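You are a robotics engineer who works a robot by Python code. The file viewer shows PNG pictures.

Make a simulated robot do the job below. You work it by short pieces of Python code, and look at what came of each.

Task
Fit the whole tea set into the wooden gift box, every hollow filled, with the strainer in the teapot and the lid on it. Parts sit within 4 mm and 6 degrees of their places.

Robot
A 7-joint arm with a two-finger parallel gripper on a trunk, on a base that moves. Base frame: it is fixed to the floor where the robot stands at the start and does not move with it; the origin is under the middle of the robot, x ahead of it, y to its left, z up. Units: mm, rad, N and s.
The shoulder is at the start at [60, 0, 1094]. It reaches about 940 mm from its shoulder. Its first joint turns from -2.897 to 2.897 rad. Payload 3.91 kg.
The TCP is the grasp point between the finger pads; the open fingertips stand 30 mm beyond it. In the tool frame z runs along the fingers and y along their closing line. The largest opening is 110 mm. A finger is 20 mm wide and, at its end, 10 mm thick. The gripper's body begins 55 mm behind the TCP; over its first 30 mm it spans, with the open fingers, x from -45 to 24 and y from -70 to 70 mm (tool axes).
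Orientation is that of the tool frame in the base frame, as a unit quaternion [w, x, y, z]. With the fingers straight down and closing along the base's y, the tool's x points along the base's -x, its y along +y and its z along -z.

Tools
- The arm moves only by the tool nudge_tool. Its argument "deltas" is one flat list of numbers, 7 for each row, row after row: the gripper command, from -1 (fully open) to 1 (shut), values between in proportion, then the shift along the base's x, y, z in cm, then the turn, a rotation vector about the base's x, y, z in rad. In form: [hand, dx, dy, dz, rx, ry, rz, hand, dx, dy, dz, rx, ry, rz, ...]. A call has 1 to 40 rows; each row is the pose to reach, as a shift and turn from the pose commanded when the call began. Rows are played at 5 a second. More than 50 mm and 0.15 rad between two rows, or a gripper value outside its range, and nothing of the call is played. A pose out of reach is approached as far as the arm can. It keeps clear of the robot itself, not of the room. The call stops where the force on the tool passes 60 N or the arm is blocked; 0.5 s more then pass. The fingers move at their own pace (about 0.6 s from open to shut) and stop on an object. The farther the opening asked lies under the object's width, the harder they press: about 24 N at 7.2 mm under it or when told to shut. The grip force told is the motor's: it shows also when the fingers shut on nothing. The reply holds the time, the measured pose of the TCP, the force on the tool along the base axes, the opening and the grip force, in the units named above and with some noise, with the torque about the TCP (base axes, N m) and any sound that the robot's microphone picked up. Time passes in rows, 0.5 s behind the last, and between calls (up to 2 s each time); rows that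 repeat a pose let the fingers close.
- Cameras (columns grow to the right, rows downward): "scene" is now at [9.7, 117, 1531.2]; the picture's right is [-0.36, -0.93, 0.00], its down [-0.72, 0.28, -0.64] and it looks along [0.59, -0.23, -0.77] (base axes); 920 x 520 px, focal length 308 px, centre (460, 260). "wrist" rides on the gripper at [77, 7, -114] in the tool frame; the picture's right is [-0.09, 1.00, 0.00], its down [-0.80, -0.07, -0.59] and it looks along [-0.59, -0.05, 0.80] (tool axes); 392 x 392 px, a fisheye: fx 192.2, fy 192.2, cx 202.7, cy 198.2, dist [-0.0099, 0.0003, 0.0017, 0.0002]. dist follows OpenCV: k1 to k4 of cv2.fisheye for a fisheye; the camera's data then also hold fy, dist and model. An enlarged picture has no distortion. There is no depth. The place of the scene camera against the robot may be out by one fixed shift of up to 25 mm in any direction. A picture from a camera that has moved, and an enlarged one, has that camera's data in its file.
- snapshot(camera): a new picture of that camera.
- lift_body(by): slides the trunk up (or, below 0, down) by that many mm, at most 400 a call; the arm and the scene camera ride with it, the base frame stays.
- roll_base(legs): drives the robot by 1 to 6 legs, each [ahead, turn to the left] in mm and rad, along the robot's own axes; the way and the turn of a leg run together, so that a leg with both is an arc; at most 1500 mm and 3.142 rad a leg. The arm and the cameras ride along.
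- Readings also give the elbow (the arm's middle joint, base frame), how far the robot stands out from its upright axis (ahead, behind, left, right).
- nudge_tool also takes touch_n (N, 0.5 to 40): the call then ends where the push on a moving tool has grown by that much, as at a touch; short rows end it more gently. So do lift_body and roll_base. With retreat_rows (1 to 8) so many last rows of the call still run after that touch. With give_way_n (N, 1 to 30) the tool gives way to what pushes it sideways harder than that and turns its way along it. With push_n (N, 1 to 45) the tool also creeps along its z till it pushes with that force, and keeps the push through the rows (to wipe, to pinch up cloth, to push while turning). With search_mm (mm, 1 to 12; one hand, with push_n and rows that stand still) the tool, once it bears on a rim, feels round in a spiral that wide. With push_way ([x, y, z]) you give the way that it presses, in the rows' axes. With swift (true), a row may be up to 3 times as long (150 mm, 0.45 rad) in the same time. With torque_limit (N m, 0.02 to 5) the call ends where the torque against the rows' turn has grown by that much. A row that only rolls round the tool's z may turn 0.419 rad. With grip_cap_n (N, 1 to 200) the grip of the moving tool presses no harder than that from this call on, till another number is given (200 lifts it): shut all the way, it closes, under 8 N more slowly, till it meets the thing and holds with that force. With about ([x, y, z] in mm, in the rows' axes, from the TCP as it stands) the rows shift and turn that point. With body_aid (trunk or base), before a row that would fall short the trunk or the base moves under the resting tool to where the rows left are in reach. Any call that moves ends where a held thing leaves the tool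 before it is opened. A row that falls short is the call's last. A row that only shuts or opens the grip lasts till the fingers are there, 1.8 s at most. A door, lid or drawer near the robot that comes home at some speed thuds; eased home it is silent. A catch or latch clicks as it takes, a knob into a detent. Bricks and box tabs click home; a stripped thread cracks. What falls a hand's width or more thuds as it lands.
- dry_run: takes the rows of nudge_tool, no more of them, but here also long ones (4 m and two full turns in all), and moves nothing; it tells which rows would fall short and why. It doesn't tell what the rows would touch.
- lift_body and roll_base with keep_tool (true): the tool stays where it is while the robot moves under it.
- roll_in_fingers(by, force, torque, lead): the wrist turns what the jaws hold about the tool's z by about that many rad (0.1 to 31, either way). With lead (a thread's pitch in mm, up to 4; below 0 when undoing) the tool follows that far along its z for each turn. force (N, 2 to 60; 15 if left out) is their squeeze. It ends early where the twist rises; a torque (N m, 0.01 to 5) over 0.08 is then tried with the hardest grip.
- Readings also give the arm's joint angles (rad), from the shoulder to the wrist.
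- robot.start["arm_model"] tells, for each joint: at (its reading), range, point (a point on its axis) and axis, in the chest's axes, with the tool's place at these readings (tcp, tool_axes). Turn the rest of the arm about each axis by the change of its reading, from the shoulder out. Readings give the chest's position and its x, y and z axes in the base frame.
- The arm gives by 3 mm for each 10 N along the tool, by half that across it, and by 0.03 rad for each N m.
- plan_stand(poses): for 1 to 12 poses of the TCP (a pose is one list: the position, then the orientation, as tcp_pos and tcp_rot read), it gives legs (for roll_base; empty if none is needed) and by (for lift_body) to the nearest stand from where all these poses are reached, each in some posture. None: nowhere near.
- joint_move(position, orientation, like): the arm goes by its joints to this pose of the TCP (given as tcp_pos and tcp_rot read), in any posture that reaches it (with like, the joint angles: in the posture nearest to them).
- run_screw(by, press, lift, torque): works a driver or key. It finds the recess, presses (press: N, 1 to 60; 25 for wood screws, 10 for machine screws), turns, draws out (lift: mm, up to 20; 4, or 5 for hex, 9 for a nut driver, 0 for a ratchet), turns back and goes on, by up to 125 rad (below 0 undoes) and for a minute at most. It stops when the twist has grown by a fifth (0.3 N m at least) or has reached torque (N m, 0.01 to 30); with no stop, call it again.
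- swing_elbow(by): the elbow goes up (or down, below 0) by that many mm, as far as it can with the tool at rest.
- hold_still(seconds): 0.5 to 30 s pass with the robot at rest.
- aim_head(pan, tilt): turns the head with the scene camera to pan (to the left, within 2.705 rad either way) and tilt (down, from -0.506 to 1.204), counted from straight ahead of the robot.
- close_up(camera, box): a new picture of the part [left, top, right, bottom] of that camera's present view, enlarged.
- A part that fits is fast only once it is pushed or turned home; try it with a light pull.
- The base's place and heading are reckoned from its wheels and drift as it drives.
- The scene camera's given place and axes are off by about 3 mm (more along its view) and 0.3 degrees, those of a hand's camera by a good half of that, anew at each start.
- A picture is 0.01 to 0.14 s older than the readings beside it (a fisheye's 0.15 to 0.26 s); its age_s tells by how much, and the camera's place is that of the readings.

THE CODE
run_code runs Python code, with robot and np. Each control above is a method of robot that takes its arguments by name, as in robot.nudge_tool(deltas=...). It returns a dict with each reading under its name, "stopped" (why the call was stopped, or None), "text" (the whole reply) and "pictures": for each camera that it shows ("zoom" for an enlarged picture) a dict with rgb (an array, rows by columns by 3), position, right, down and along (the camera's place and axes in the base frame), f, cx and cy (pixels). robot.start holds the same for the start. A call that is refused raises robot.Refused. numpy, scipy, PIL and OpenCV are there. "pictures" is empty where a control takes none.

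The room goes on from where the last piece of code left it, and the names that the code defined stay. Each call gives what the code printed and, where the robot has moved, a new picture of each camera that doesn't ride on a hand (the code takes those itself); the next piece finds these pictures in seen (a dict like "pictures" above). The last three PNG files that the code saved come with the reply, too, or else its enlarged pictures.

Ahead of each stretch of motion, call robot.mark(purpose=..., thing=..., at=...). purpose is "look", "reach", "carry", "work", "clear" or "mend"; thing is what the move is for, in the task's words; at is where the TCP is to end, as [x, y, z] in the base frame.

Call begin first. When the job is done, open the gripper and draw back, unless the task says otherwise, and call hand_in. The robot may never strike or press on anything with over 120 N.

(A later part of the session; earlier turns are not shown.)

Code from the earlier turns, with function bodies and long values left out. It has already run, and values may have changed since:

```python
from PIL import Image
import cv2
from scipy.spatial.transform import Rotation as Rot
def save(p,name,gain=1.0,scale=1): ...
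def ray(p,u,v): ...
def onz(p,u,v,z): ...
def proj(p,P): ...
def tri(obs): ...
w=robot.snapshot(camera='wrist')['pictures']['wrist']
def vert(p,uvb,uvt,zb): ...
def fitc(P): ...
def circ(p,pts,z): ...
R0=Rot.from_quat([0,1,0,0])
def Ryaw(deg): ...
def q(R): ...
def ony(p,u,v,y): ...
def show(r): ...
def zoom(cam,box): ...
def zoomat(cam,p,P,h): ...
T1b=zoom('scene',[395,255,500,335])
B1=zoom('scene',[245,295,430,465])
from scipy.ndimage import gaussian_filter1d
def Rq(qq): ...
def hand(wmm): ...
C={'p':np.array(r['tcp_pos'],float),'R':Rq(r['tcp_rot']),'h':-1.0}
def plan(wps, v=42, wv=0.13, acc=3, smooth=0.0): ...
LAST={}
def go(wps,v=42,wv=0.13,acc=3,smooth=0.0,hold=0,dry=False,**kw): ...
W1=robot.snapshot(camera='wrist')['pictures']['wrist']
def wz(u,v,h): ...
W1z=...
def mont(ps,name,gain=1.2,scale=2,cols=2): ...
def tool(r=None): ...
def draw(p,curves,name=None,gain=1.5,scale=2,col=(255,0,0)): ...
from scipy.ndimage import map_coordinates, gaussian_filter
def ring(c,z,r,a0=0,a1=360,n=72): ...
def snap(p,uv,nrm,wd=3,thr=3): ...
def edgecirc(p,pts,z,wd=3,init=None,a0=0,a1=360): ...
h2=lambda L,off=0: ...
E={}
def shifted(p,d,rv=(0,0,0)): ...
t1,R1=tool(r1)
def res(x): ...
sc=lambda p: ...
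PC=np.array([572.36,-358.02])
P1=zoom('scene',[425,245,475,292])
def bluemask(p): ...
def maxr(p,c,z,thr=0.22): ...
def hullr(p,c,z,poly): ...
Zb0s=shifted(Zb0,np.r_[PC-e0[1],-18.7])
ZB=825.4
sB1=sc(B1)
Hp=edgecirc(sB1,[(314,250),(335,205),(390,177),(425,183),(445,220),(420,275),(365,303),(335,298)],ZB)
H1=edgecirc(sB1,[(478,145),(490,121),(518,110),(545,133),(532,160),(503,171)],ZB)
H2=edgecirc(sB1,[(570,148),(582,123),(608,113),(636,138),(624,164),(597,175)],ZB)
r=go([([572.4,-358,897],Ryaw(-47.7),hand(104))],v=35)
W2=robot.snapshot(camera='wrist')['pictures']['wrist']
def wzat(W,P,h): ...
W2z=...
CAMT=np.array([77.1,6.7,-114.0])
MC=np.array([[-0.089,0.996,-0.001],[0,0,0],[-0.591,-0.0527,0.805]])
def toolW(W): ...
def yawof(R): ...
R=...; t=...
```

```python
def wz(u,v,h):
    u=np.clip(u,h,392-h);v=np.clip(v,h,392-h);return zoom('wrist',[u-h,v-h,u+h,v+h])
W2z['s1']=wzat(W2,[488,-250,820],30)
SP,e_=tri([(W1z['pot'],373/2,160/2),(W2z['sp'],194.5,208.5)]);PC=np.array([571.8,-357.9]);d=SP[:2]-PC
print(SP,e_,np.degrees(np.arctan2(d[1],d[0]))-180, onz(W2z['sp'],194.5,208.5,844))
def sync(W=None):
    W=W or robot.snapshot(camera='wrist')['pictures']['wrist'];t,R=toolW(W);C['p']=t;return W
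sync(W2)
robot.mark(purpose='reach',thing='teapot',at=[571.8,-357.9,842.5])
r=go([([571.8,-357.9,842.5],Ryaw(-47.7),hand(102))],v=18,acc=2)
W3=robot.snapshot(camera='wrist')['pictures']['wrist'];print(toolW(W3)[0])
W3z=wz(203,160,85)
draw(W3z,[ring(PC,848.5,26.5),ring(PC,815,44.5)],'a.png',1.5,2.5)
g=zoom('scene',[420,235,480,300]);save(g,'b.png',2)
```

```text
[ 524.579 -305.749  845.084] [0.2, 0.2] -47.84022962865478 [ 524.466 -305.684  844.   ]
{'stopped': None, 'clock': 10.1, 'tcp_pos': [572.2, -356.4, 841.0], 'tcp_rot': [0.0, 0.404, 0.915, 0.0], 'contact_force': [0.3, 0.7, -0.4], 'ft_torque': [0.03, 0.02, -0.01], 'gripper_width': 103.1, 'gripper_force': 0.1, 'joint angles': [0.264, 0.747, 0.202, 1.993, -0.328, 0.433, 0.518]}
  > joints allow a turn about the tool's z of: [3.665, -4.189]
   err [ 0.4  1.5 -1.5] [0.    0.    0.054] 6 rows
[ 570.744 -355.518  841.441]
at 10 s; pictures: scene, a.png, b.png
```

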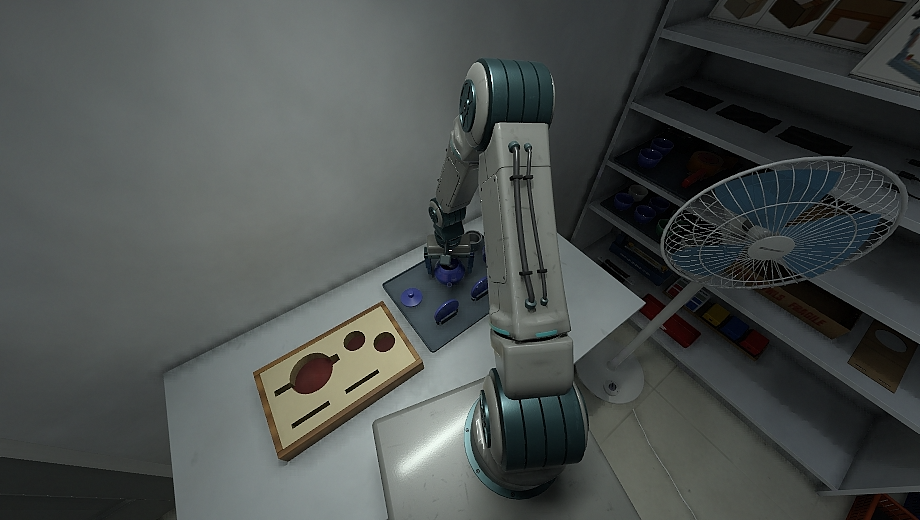

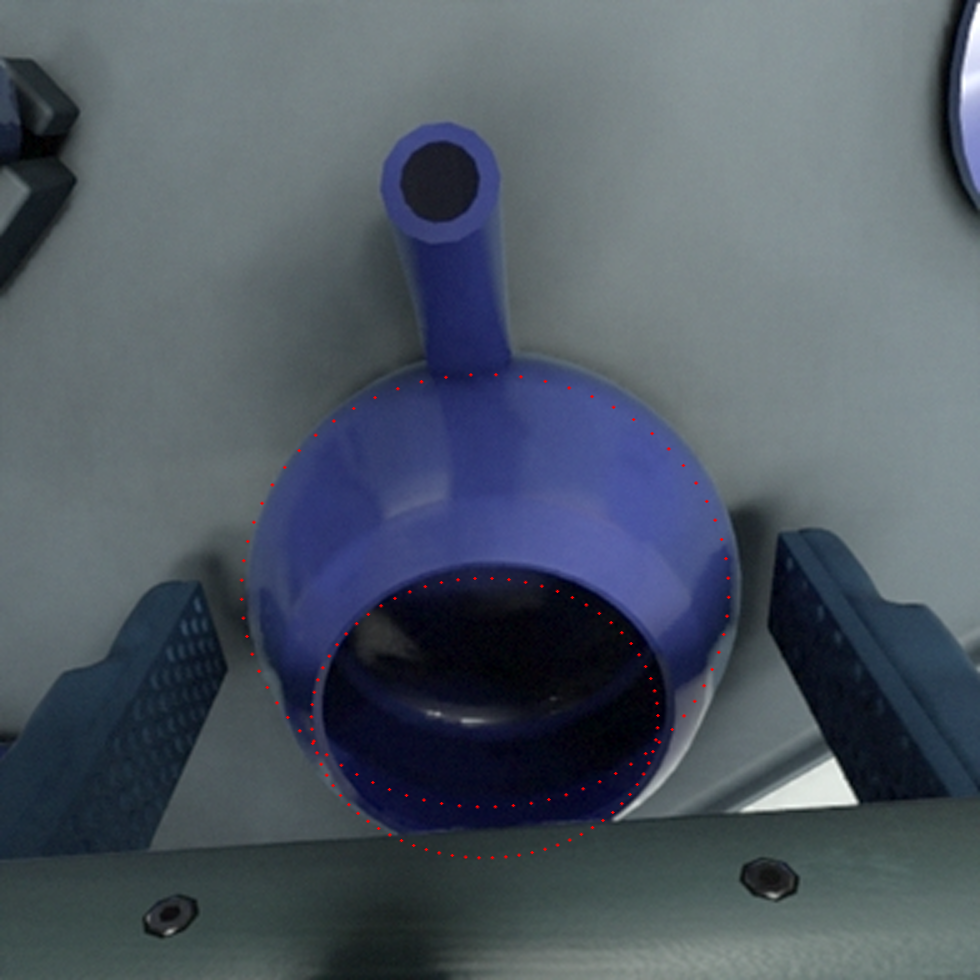

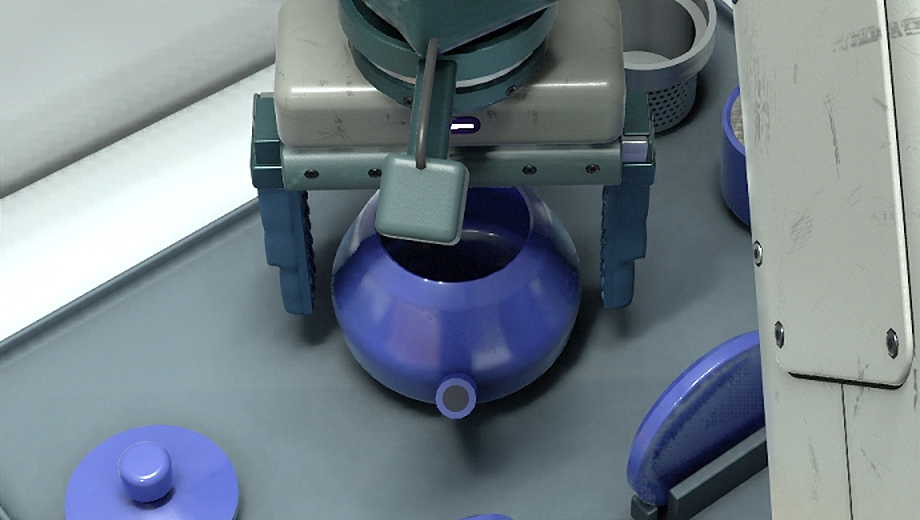

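```python
W3b=robot.snapshot(camera='wrist')['pictures']['wrist'];print(toolW(W3b)[0],W3b['age_s'],W3z['position'],W3z['age_s'])
W3zb=wz(203,160,85);print(W3zb['position'],W3zb['along'],W3z['along'])
draw(W3zb,[ring(PC,848.5,26.5),ring(PC,815,44.5),[SP]],'a.png',1.5,2.5)
print(cv2.phaseCorrelate(W3z['rgb'][:200,100:300,1].astype(np.float32),W3zb['rgb'][:200,100:300,1].astype(np.float32)))
for p in (W3z,W3zb):
    e=edgecirc(p,[(u/2.5,v/2.5) for u,v in [(323,710),(365,618),(485,567),(610,600),(667,710),(635,795),(360,795)]],848.5,wd=2);print(e[1:],len(e[0]))
    print([circ(p,e[0],z)[:2] for z in (847,850)])
```

```text
[ 570.744 -355.518  841.441] 0.238 [ 523.8 -294.1  955.5] 0.238
[ 523.8 -294.1  955.5] [ 0.359 -0.472 -0.805] [ 0.359 -0.472 -0.805]
((0.009157667322767793, 0.023830669591291098), 0.9544657841682435)
(array([ 571.56 , -355.216]), np.float64(26.071000923255532), np.float64(0.054939460720904)) 41
[(array([ 572.238, -356.079]), np.float64(26.4352273499397)), (array([ 570.899, -354.365]), np.float64(25.704299404762626))]
(array([ 571.542, -355.174]), np.float64(26.06376690051775), np.float64(0.06464431047413947)) 41
[(array([ 572.236, -356.056]), np.float64(26.424799135563497)), (array([ 570.897, -354.343]), np.float64(25.69415952813131))]
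at 10 s; pictures: a.png
```

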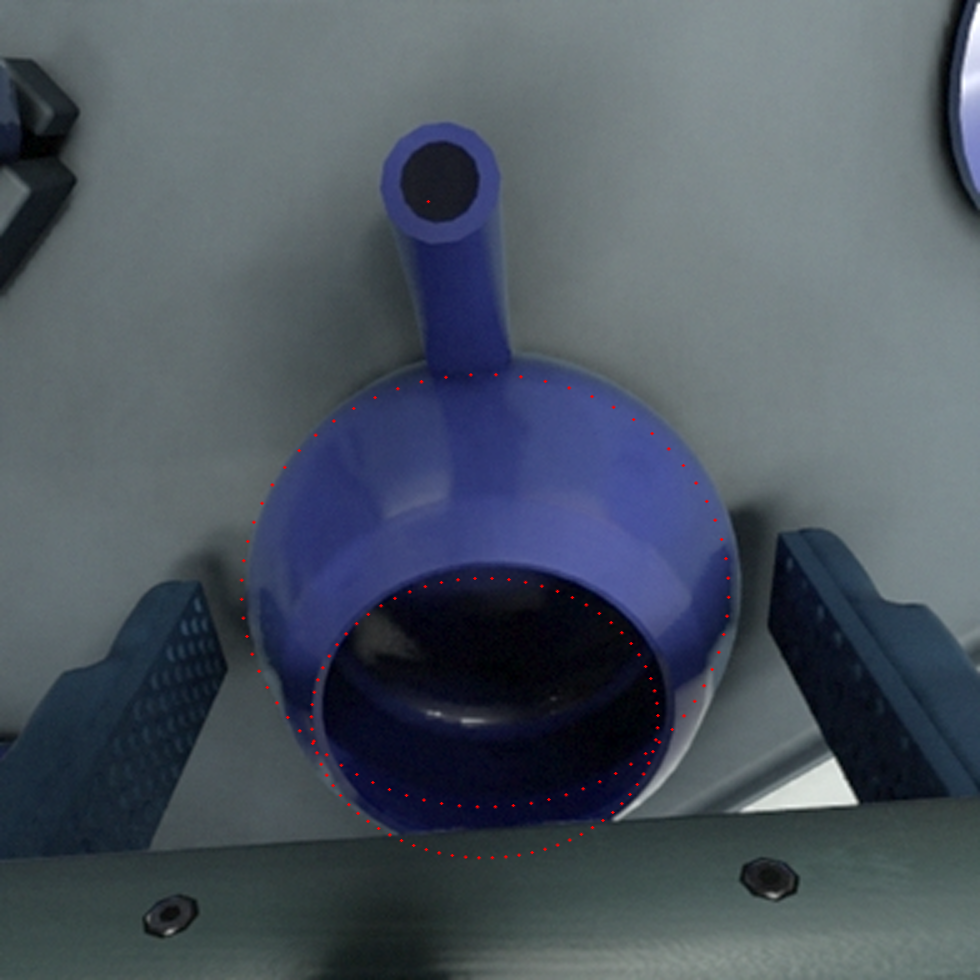

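```python
def grip(wmm,n=2,**kw):
    h=hand(wmm);hs=np.linspace(C['h'],h,n+1)[1:]
    r=robot.nudge_tool(deltas=[float(x) for hh in hs for x in [hh,0,0,0,0,0,0]],**kw);C['h']=h;LAST['r']=r;show(r);return r
C['p']=np.array([571.8,-356.4,841.6])
r=grip(76,3)
W4=robot.snapshot(camera='wrist')['pictures']['wrist'];print(toolW(W4)[0])
W4z=wz(203,160,85)
def intool(p):
    # the same picture with its camera in a frame that rides on the tool: origin TCP, x ahead (away from the camera), y left, z up
    o=dict(p);o['position']=R0.apply(CAMT);o['right'],o['down'],o['along']=R0.apply(MC);return o
draw(intool(W4z),[ring([1.4,0],5.6,26.43),ring([1.4,0],-28,44.5),[[-69.3,0,2]]],'a.png',1.5,2.5)
```

```text
{'stopped': None, 'clock': 11.6, 'tcp_pos': [572.2, -356.0, 841.1], 'tcp_rot': [0.0, 0.404, 0.915, 0.0], 'contact_force': [0.4, 0.9, 0.0], 'ft_torque': [-0.01, 0.04, 0.02], 'gripper_width': 88.1, 'gripper_force': 23.7, 'joint angles': [0.262, 0.747, 0.201, 1.993, -0.328, 0.433, 0.52]}
  > mean force: [0.33, 0.55, 0.51]
  > joints allow a turn about the tool's z of: [3.665, -4.189]
[ 570.736 -355.131  841.445]
at 12 s; pictures: scene, a.png
```

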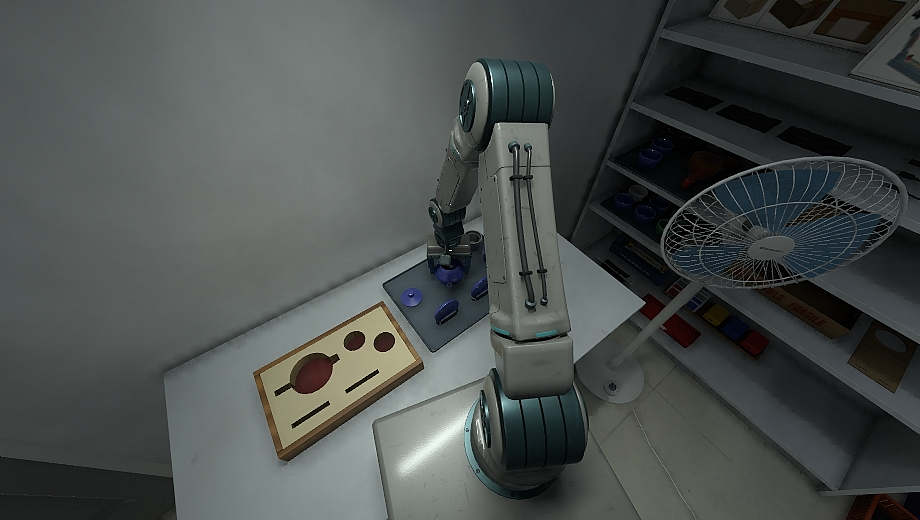

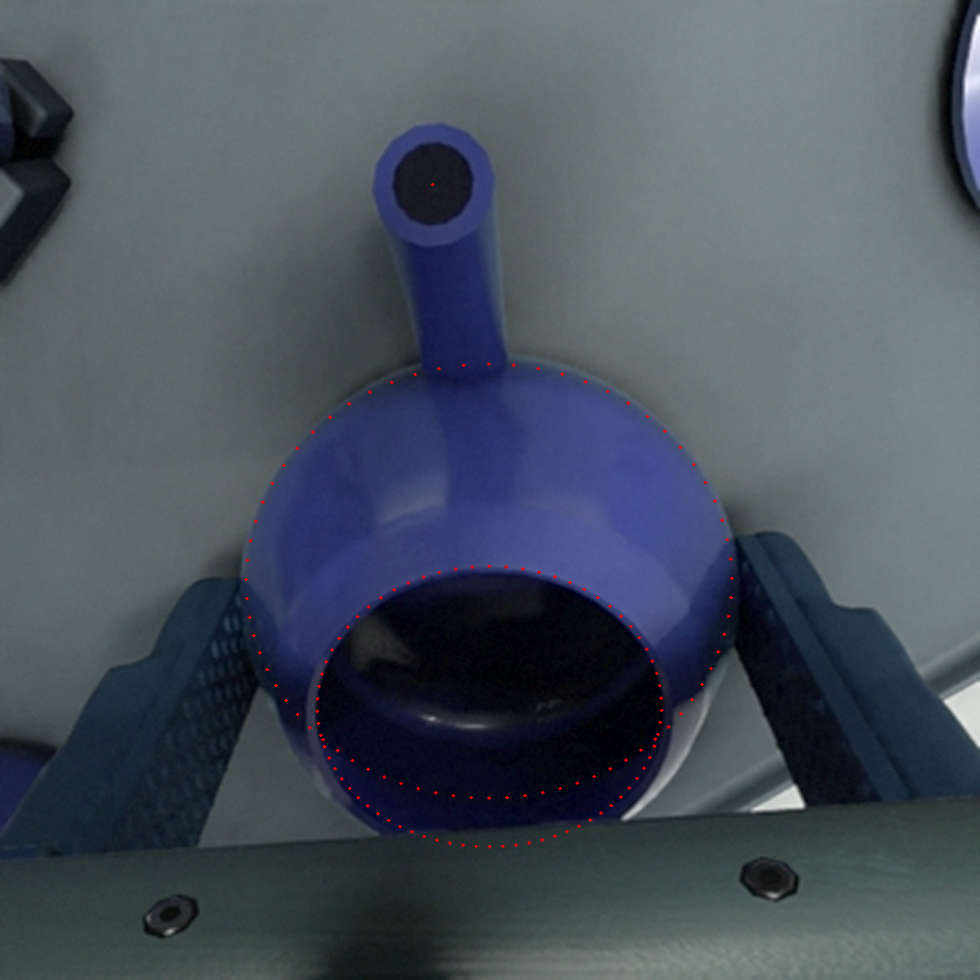

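```python
robot.mark(purpose='carry',thing='teapot',at=[607,61.5,855])
r=go([(C['p']+[0,0,30],None,None)],v=14,acc=2)
W5=robot.snapshot(camera='wrist')['pictures']['wrist'];print(toolW(W5)[0])
W5z=wz(203,160,85)
draw(intool(W5z),[ring([1.4,0],5.6,26.43),ring([1.4,0],-28,44.5),[[-69.3,0,2]]],'a.png',1.5,2.5)
```

```text
{'stopped': 'stopped in row 5: the held thing left the tool; the commanded pose is now the measured one', 'clock': 13.1, 'tcp_pos': [572.3, -355.8, 871.6], 'tcp_rot': [0.0, 0.405, 0.915, 0.0], 'contact_force': [0.0, 0.4, 0.2], 'ft_torque': [-0.01, 0.0, 0.03], 'gripper_width': 76.5, 'gripper_force': 0.0, 'joint angles': [0.284, 0.679, 0.23, 2.0, -0.304, 0.494, 0.497]}
  > joints allow a turn about the tool's z of: [3.665, -4.189]
  > stopped in row 5: the held thing left the tool; the commanded pose is now the measured one
   err [0.5 0.6 0. ] [ 0.     0.    -0.051] 5 rows
[ 571.258 -356.943  873.81 ]
at 13 s; pictures: scene, a.png
```

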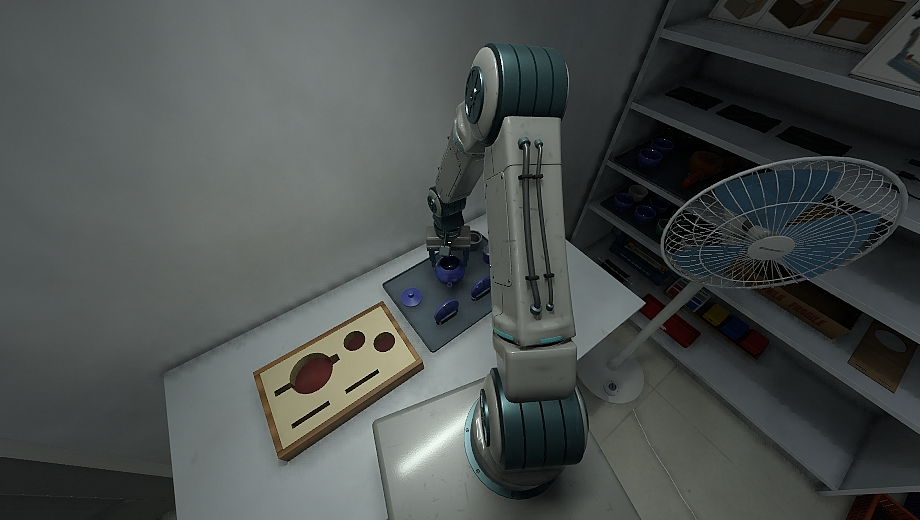

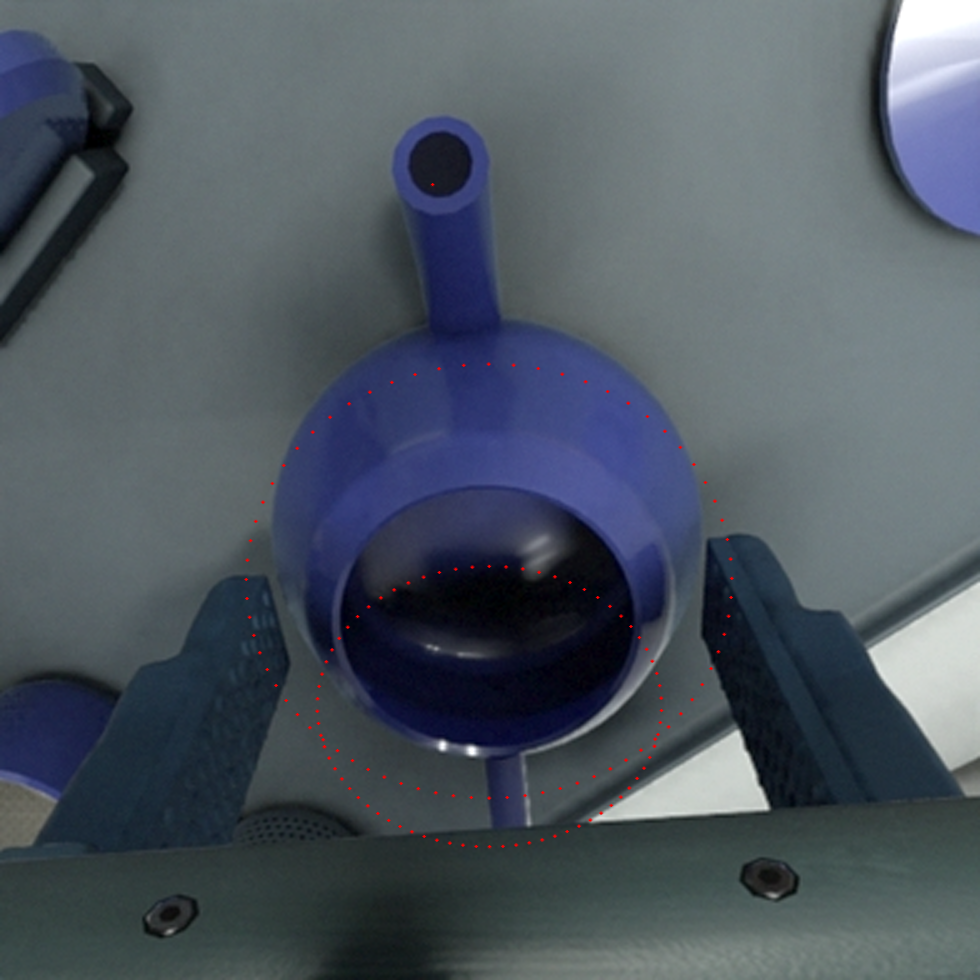

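```python
import matplotlib
```

```text
Traceback (most recent call last):
  File "code22", line 2, in <module>
    import matplotlib
ModuleNotFoundError: No module named 'matplotlib'
at 13 s; pictures: none, as the robot has not moved
```

```python
RM=26.43
def potframe(p,pts=None,init=None,z=848):
    e=edgecirc(p,pts,z,wd=2,init=init);o=np.array(p['position']);s=RM/e[2]
    X=o+(np.r_[e[1],z]-o)*s;return shifted(p,-X),X,e[3]
V={}
V['W1']=potframe(W1z['pot'],init=([572.5,-358],26.4),z=849.3)
V['W2']=potframe(W2z['pot'],[(u/1.8,v/1.8) for u,v in [(220,410),(256,325),(345,287),(438,317),(477,405),(440,492),(350,527),(258,495)]])
V['W3']=potframe(W3z,init=([571.56,-355.2],26.07),z=848.5)
V['W5']=potframe(W5z,[(u/2.5,v/2.5) for u,v in [(342,630),(385,530),(485,490),(590,525),(634,620),(595,705),(490,746),(385,715)]])
V['S1']=potframe(sc(P1),init=([572.4,-358],26.4),z=849.5)
V['S0']=potframe(Zb0s,init=([572.4,-358],26.3),z=849.5)
for k,v in V.items():print(k,v[1],v[2])
prof=[(0,28.5),(-7.5,33.8),(-33,44.8),(-36,44.8),(-52,40),(-63,30)]
def outline(p,prof,c=(0,0),z0=0,n=90):
    pts=np.vstack([proj(p,ring(c,z0+z,r_,n=180)) for z,r_ in prof]).astype(np.float32)
    h=cv2.convexHull(pts)[:,0].astype(float);h=np.vstack([h,h[:1]]);s=np.r_[0,np.cumsum(np.linalg.norm(np.diff(h,axis=0),axis=1))]
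    ss=np.linspace(0,s[-1],n,endpoint=False);uv=np.c_[np.interp(ss,s,h[:,0]),np.interp(ss,s,h[:,1])]
    tg=np.roll(uv,-1,0)-np.roll(uv,1,0);nn=np.c_[tg[:,1],-tg[:,0]];return uv,nn/np.linalg.norm(nn,axis=1)[:,None]
img=np.full((1000,1000,3),255,np.uint8);cols={'W1':(255,0,0),'W2':(0,160,0),'W3':(0,0,255),'W5':(200,0,200),'S1':(0,170,170),'S0':(200,140,0)}
for z in range(0,-70,-5):cv2.line(img,(0,-z*14+20),(999,-z*14+20),(200,200,200));cv2.putText(img,str(z),(2,-z*14+18),0,.5,(0,0,0))
for r_ in range(25,50,5):cv2.line(img,((r_-22)*35,0),((r_-22)*35,999),(200,200,200));cv2.putText(img,str(r_),((r_-22)*35,12),0,.5,(0,0,0))
for k,v in V.items():
    p=v[0];uv,nn=outline(p,prof);e=snap(p,uv,nn,4,4)
    for u,vv in e:
        zs=np.arange(0,-66,-0.5);rs=np.array([np.linalg.norm(onz(p,u,vv,z)[:2]) for z in zs])
        dd=rs-np.interp(-zs,[-a for a,b in prof],[b for a,b in prof]);kk=dd<dd.min()+0.7
        cv2.polylines(img,[np.c_[(rs[kk]-22)*35,-zs[kk]*14+20].astype(np.int32)],False,cols[k])
Image.fromarray(img).save('a.png')
g=zoom('scene',[430,245,470,292]);save(g,'b.png',3,1.5)
g=wz(203,135,45);save(g,'c.png',2,2.5)
```

```text
W1 [ 572.651 -358.026  849.083] 0.047019476143265904
W2 [ 572.016 -358.107  848.775] 0.03656524840291686
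W3 [ 572.204 -356.041  847.029] 0.05294223084272364
W5 [ 571.859 -358.156  851.369] 0.049332979673097715
S1 [ 571.039 -356.93   851.526] 0.13892756245212912
S0 [ 575.442 -360.678  845.833] 0.053077861207581435
at 13 s; pictures: a.png, b.png, c.png
```

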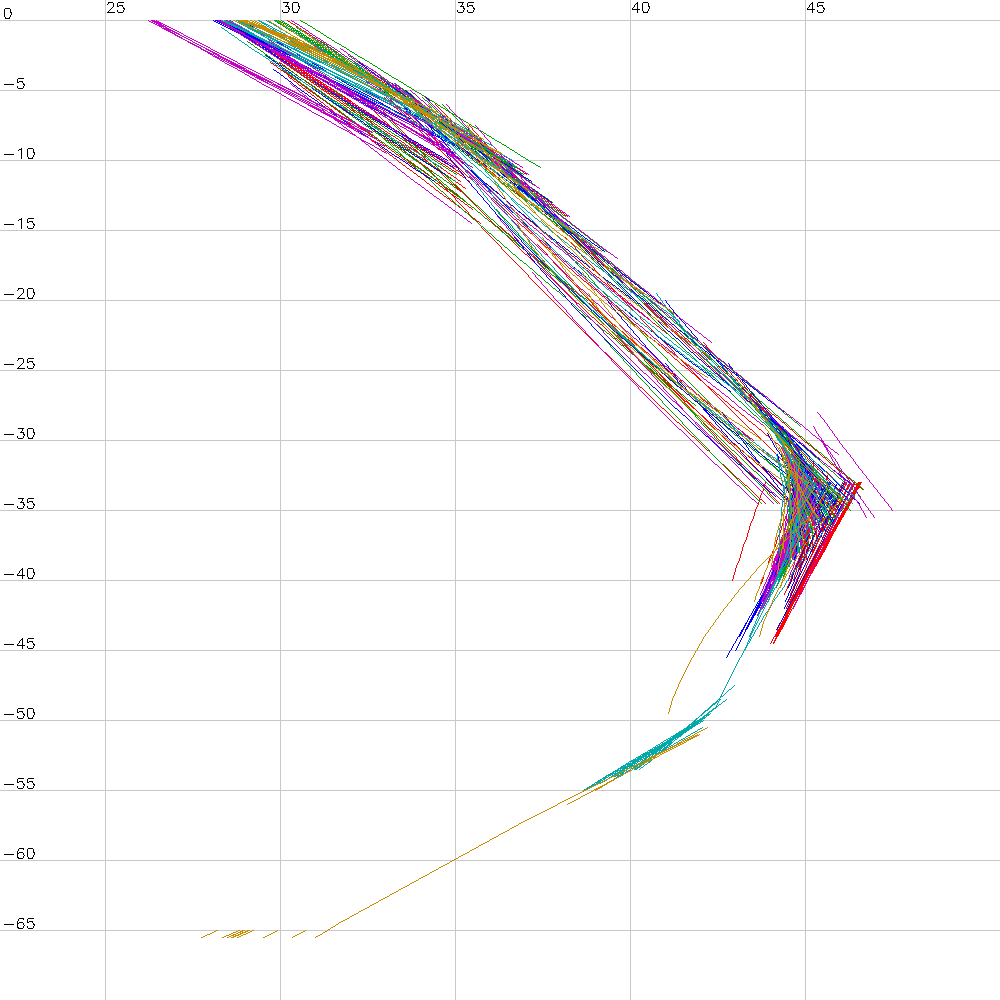

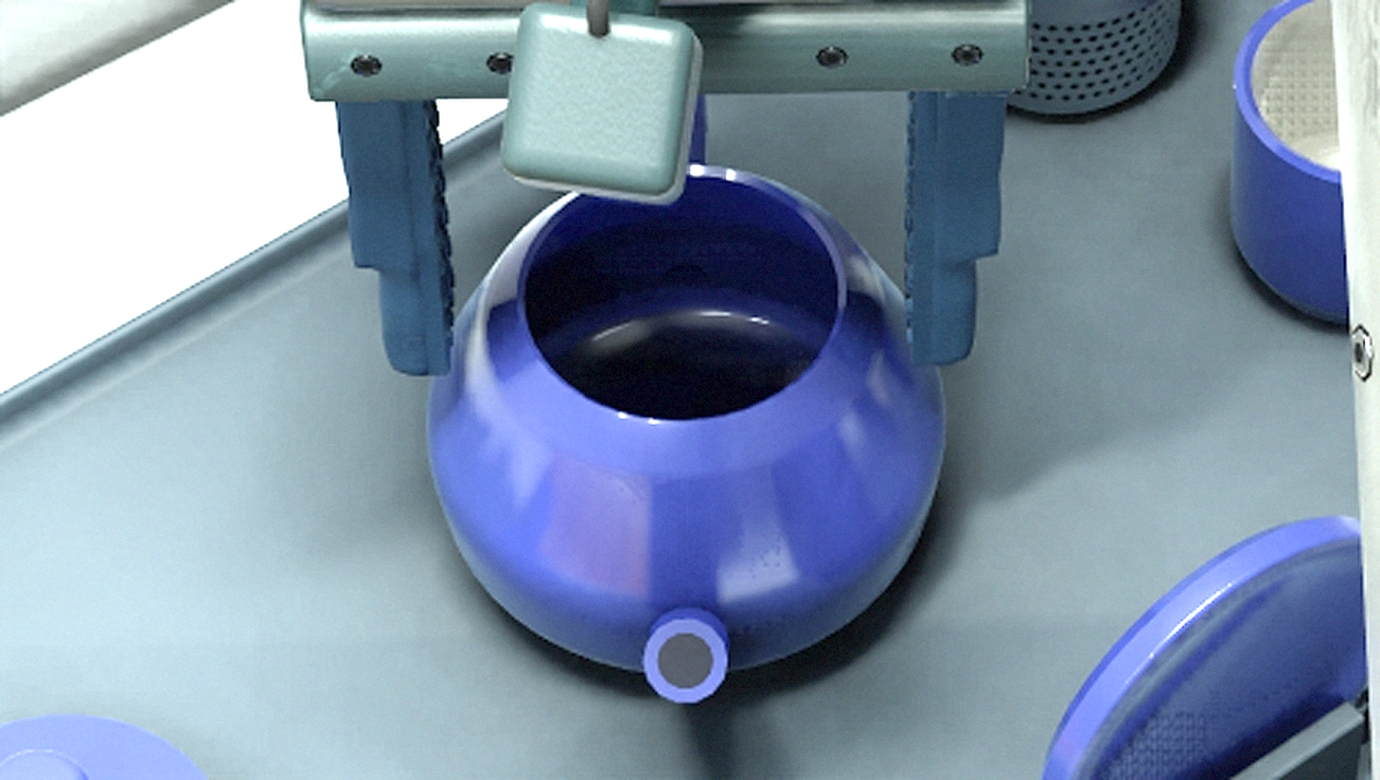

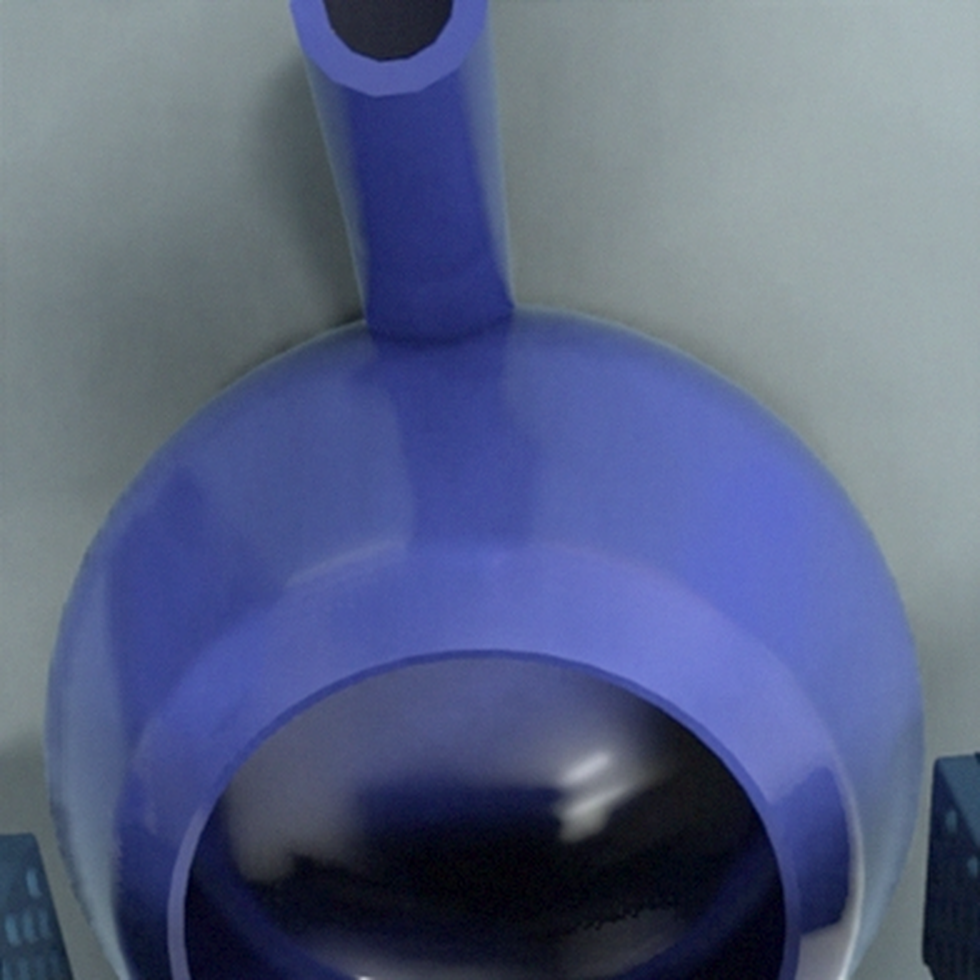

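```python
C['p']=np.array([571.26,-356.94,871.0]);C['R']=Ryaw(-47.7)
robot.mark(purpose='mend',thing='teapot',at=[571.6,-357.8,837.8])
r=go([(C['p']+[0,0,-1.5],None,hand(100),0.6),([571.6,-357.8,837.8],None,hand(100),14)],acc=1.5)
W6z=wz(203,160,85)
p=intool(W6z)
def potin(p,c=(0,0),z=10.8):
    e=edgecirc(p,None,z,wd=5,init=(np.array(c,float),RM),a0=65,a1=295);o=np.array(p['position']);s=RM/e[2]
    X=o+(np.r_[e[1],z]-o)*s;return X,e[3],len(e[0])
X,sd,n=potin(p);print(X,sd,n)
draw(p,[ring(X,X[2],26.43),ring(X,X[2]-34.5,44.4),[X+[-70.7,0,-3.6]]],'a.png',1.5,2.5)
```

```text
{'stopped': None, 'clock': 15.2, 'tcp_pos': [573.1, -355.3, 838.3], 'tcp_rot': [-0.001, 0.405, 0.915, 0.0], 'contact_force': [0.0, 0.4, -0.6], 'ft_torque': [0.01, 0.0, 0.0], 'gripper_width': 100.0, 'gripper_force': 0.0, 'joint angles': [0.257, 0.754, 0.195, 1.988, -0.321, 0.429, 0.515]}
  > joints allow a turn about the tool's z of: [3.665, -4.189]
   err [1.5 2.5 0.5] [ 0.046  0.105 -0.051] 7 rows
[-2.068  0.206 11.662] 0.0985203088678623 44
at 15 s; pictures: scene, a.png
```

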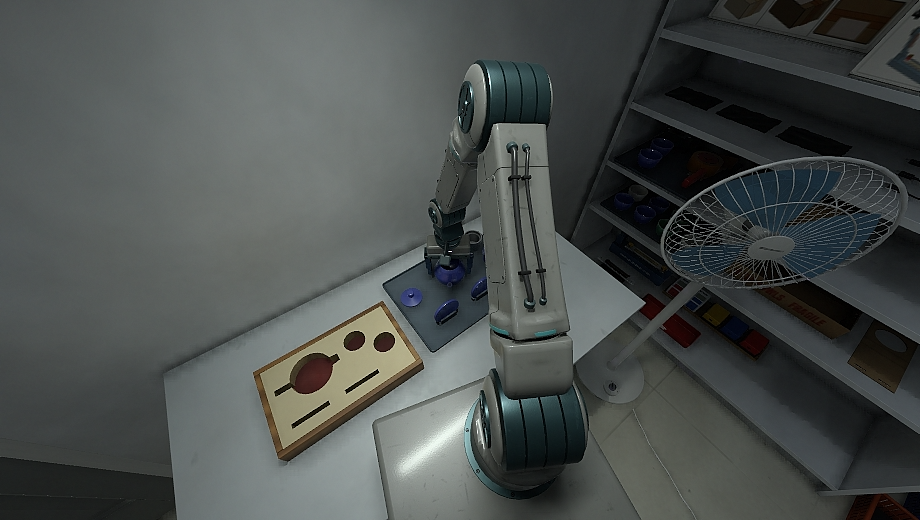

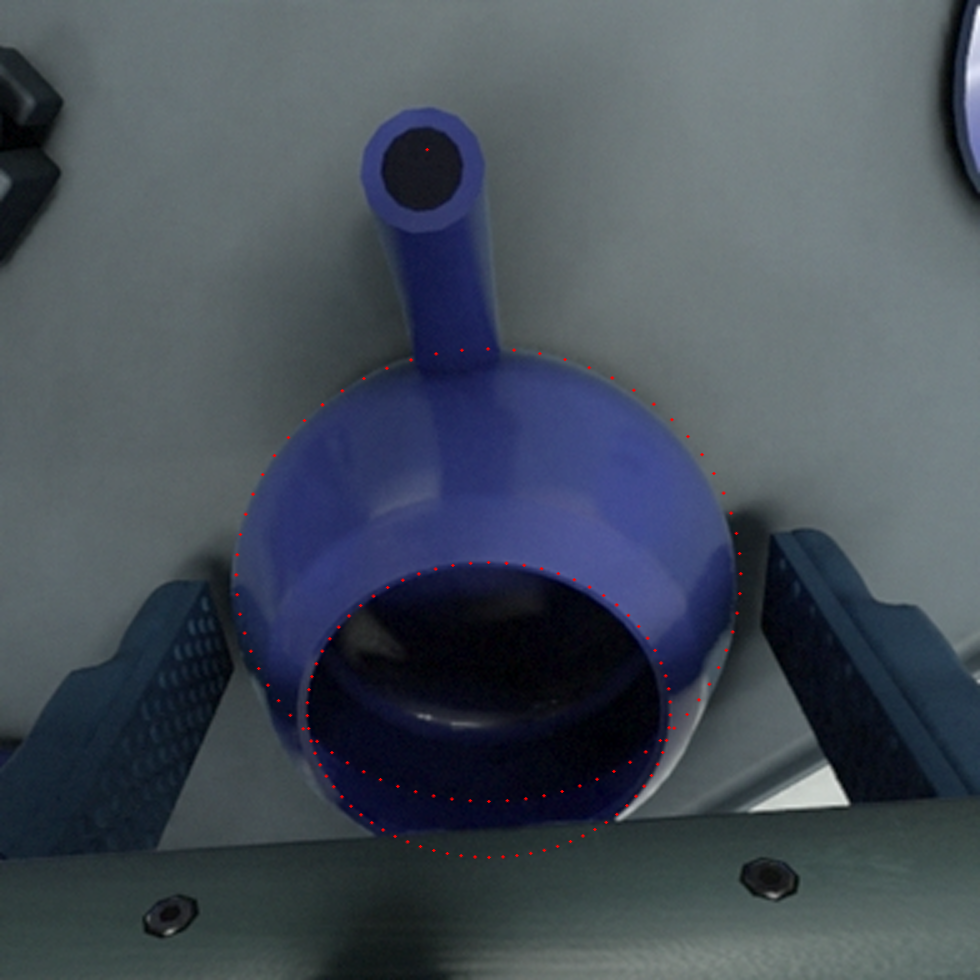

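```python
def snap(p,uv,nrm,wd=3,thr=3,pol=None):
    im=gaussian_filter(p['rgb'].astype(float),(0.7,0.7,0));H,W=im.shape[:2];s=np.arange(-wd,wd+.01,0.2);out=[]
    for (u,v),n in zip(uv,nrm):
        if not(wd+1<u<W-wd-1 and wd+1<v<H-wd-1): continue
        f=lambda d:np.stack([map_coordinates(im[...,k],[v-0.5+(s+d)*n[1],u-0.5+(s+d)*n[0]],order=1) for k in range(3)],1)
        D=f(0.6)-f(-0.6);g=np.linalg.norm(D,axis=1) if pol is None else D@np.array(pol,float)
        g=gaussian_filter1d(g,2);i=g.argmax()
        if g[i]>thr and 0<i<len(s)-1: out.append((u+s[i]*n[0],v+s[i]*n[1]))
    return np.array(out)
def edgecirc(p,pts,z,wd=3,init=None,a0=0,a1=360,pol=None):
    c,r=init if init else circ(p,pts,z)[:2]
    for it in range(3):
        uv=proj(p,ring(c,z,r,a0,a1));tg=proj(p,ring(c,z,r,a0+1,a1+1))-proj(p,ring(c,z,r,a0-1,a1-1));n=np.c_[tg[:,1],-tg[:,0]];n/=np.linalg.norm(n,axis=1)[:,None]
        n*=np.sign(((proj(p,ring(c,z,r+.5,a0,a1))-uv)*n).sum(1))[:,None]
        e=snap(p,uv,n,wd if it==0 else min(wd,2.5),pol=pol);P=np.array([onz(p,u,v,z) for u,v in e]);k=np.ones(len(P),bool)
        for j in range(5):
            c,r,sd=fitc(P[k]);d=np.abs(np.linalg.norm(P[:,:2]-c,axis=1)-r);k=d<max(2.0*sd,0.12)
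    return e[k],c,r,sd
def circ3(p,X,r_,wd=4,**kw):
    e=edgecirc(p,None,X[2],wd=wd,init=(np.array(X[:2],float),r_),**kw);o=np.array(p['position'])
    return o+(np.r_[e[1],X[2]]-o)*r_/e[2],round(e[3],2),len(e[0])
potin=lambda p,X:circ3(p,X,RM,a0=65,a1=295,pol=(.5,.5,.7))
print(potin(intool(W4z),[1,0,6]),potin(intool(W6z),[0,0,9]))
X=potin(intool(W6z),[0,0,9])[0]
tgt=C['p']+Rot.from_euler('z',-47.7,degrees=True).apply([X[0],X[1],X[2]-11]);print(tgt)
r=go([(tgt,None,hand(98),2),(None,None,hand(88)),(None,None,hand(76))],acc=1,hold=2)
W7z=wz(203,160,85);print(potin(intool(W7z),[0,0,11]))
robot.mark(purpose='carry',thing='teapot',at=[607,61.5,855])
r=go([(C['p']+[0,0,16],None,None)],v=8,acc=2)
W8z=wz(203,160,85);X,sd,n=potin(intool(W8z),[0,0,11]);print(X,sd,n)
Image.fromarray(np.hstack([draw(intool(pp),[ring(X,X[2],26.43),ring(X,X[2]-34.5,44.4),[X+[-70.7,0,-3.6]]],None,1.5,2) for pp in (W7z,W8z)])).save('a.png')
```

```text
(array([1.339, 0.065, 7.4  ]), np.float64(0.07), 52) (array([-2.031,  0.201, 11.633]), np.float64(0.11), 45)
[ 570.382 -356.163  838.433]
{'stopped': None, 'clock': 16.6, 'tcp_pos': [570.7, -354.8, 839.6], 'tcp_rot': [0.0, 0.405, 0.915, 0.0], 'contact_force': [2.3, -1.6, 1.9], 'ft_torque': [0.0, -0.02, 0.0], 'gripper_width': 88.0, 'gripper_force': 24.2, 'joint angles': [0.258, 0.747, 0.195, 1.997, -0.321, 0.426, 0.513]}
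  > mean force: [1.85, -0.68, 1.63]
  > joints allow a turn about the tool's z of: [3.665, -4.189]
   err [0.318 1.363 1.167] [ 0.     0.    -0.051] 5 rows
(array([-0.094,  1.008, 11.611]), np.float64(0.17), 48)
{'stopped': None, 'clock': 17.6, 'tcp_pos': [571.1, -353.9, 855.8], 'tcp_rot': [-0.001, 0.404, 0.915, 0.0], 'contact_force': [0.1, 1.3, -1.7], 'ft_torque': [-0.02, 0.03, -0.02], 'gripper_width': 88.0, 'gripper_force': 24.1, 'joint angles': [0.267, 0.71, 0.209, 2.004, -0.309, 0.459, 0.503]}
  > joints allow a turn about the tool's z of: [3.665, -4.189]
   err [0.718 2.263 1.367] [0.046 0.105 0.054] 4 rows
[-0.143  1.017 11.681] 0.15 48
at 18 s; pictures: scene, a.png
```

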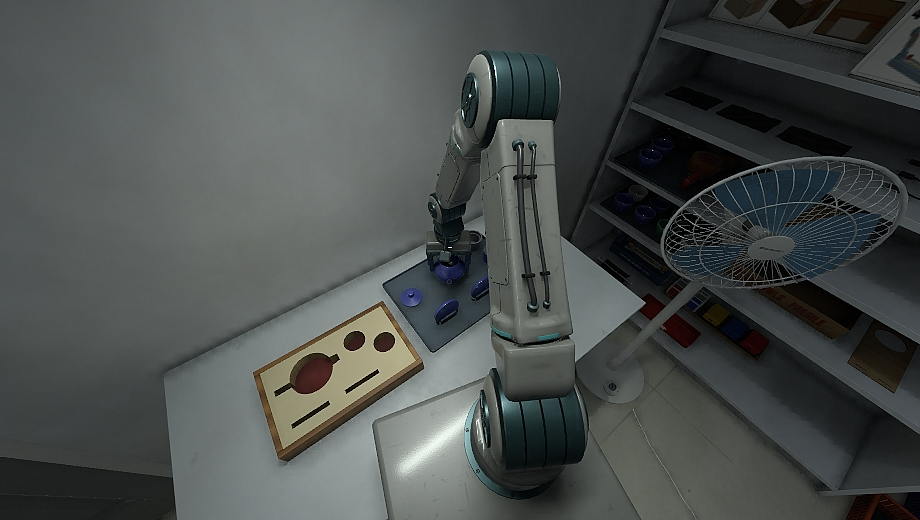

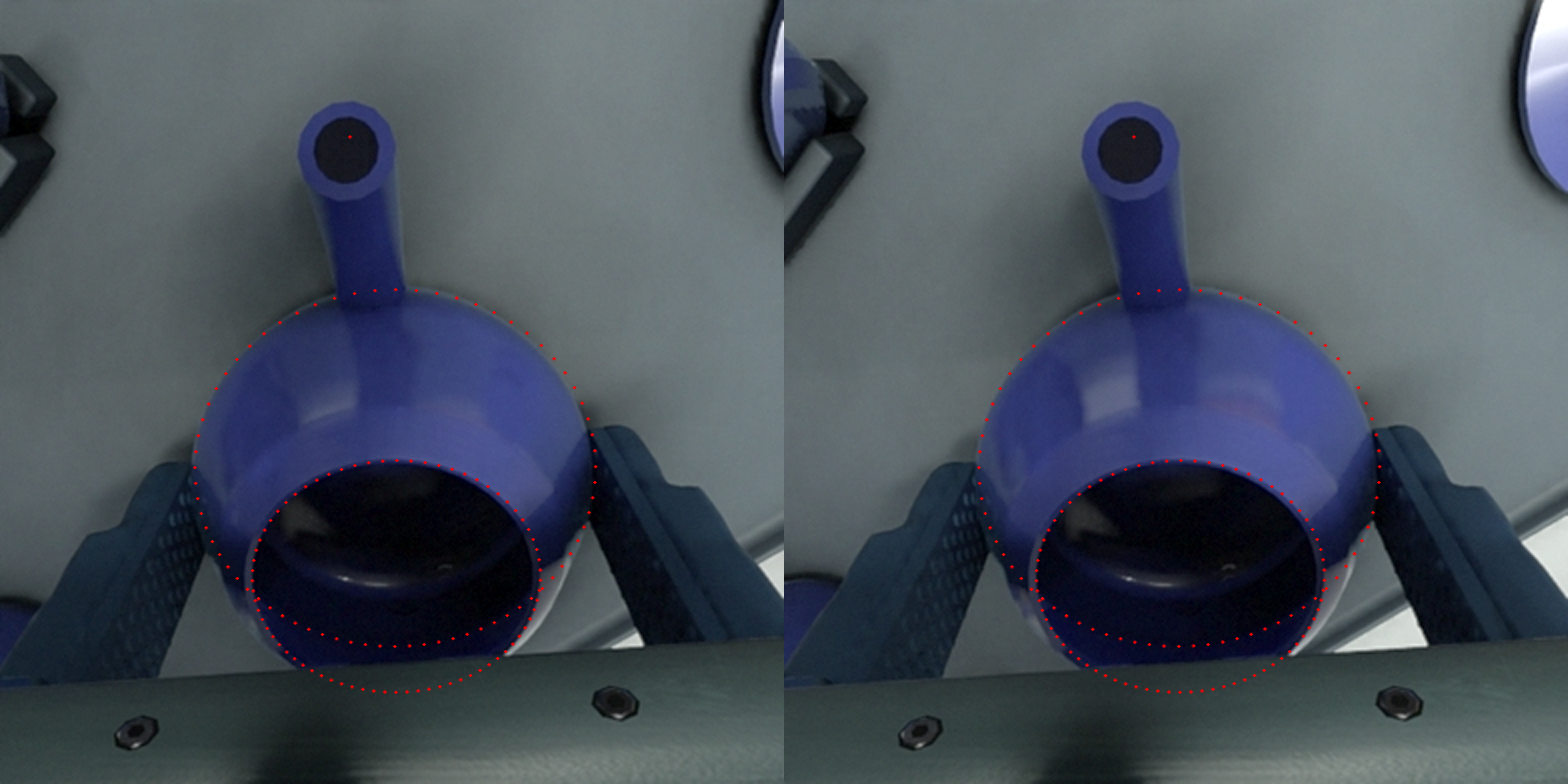

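```python
for nm,sl in (('spout',np.s_[40:110,140:210]),('mouth',np.s_[220:300,115:280])):
    a=W7z['rgb'][sl][...,2].astype(np.float32);b=W8z['rgb'][sl][...,2].astype(np.float32)
    print(nm,cv2.findTransformECC(a,b,np.eye(2,3,dtype=np.float32),cv2.MOTION_TRANSLATION)[1][:,2])
C['p']=np.array([570.8,-355.0,855.3])
wps=[([574,-345,906],Ryaw(-45),None,25),([604,40,906],Ryaw(72),None),([607,61.5,900],Ryaw(76.7),None,25)]
rows=go(wps,v=32,wv=0.13,smooth=0.8,dry=True)
r=go(wps,v=32,wv=0.13,smooth=0.8)
W9=robot.snapshot(camera='wrist')['pictures']['wrist'];print(toolW(W9)[0],yawof(toolW(W9)[1]));save(W9,'w.png',1,2)
W9z=wz(203,160,85);save(W9z,'a.png',1,2.5)
```

```text
spout [0.029 0.006]
mouth [-0.005  0.076]
22 rows every row is in reach
{'stopped': None, 'clock': 22.4, 'tcp_pos': [607.9, 62.3, 899.3], 'tcp_rot': [0.001, -0.62, 0.785, 0.001], 'contact_force': [0.7, -0.3, -2.1], 'ft_torque': [0.01, -0.01, -0.02], 'gripper_width': 88.0, 'gripper_force': 23.7, 'joint angles': [-0.272, 0.724, 0.747, 2.054, -0.803, 0.675, -0.279]}
  > joints allow a turn about the tool's z of: [4.887, -2.967]
   err [ 0.9  0.8 -0.7] [ 0.161 -0.019 -0.096] 22 rows
[607.038  62.392 900.355] 76.73766405810561
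at 22 s; pictures: scene, w.png, a.png
```

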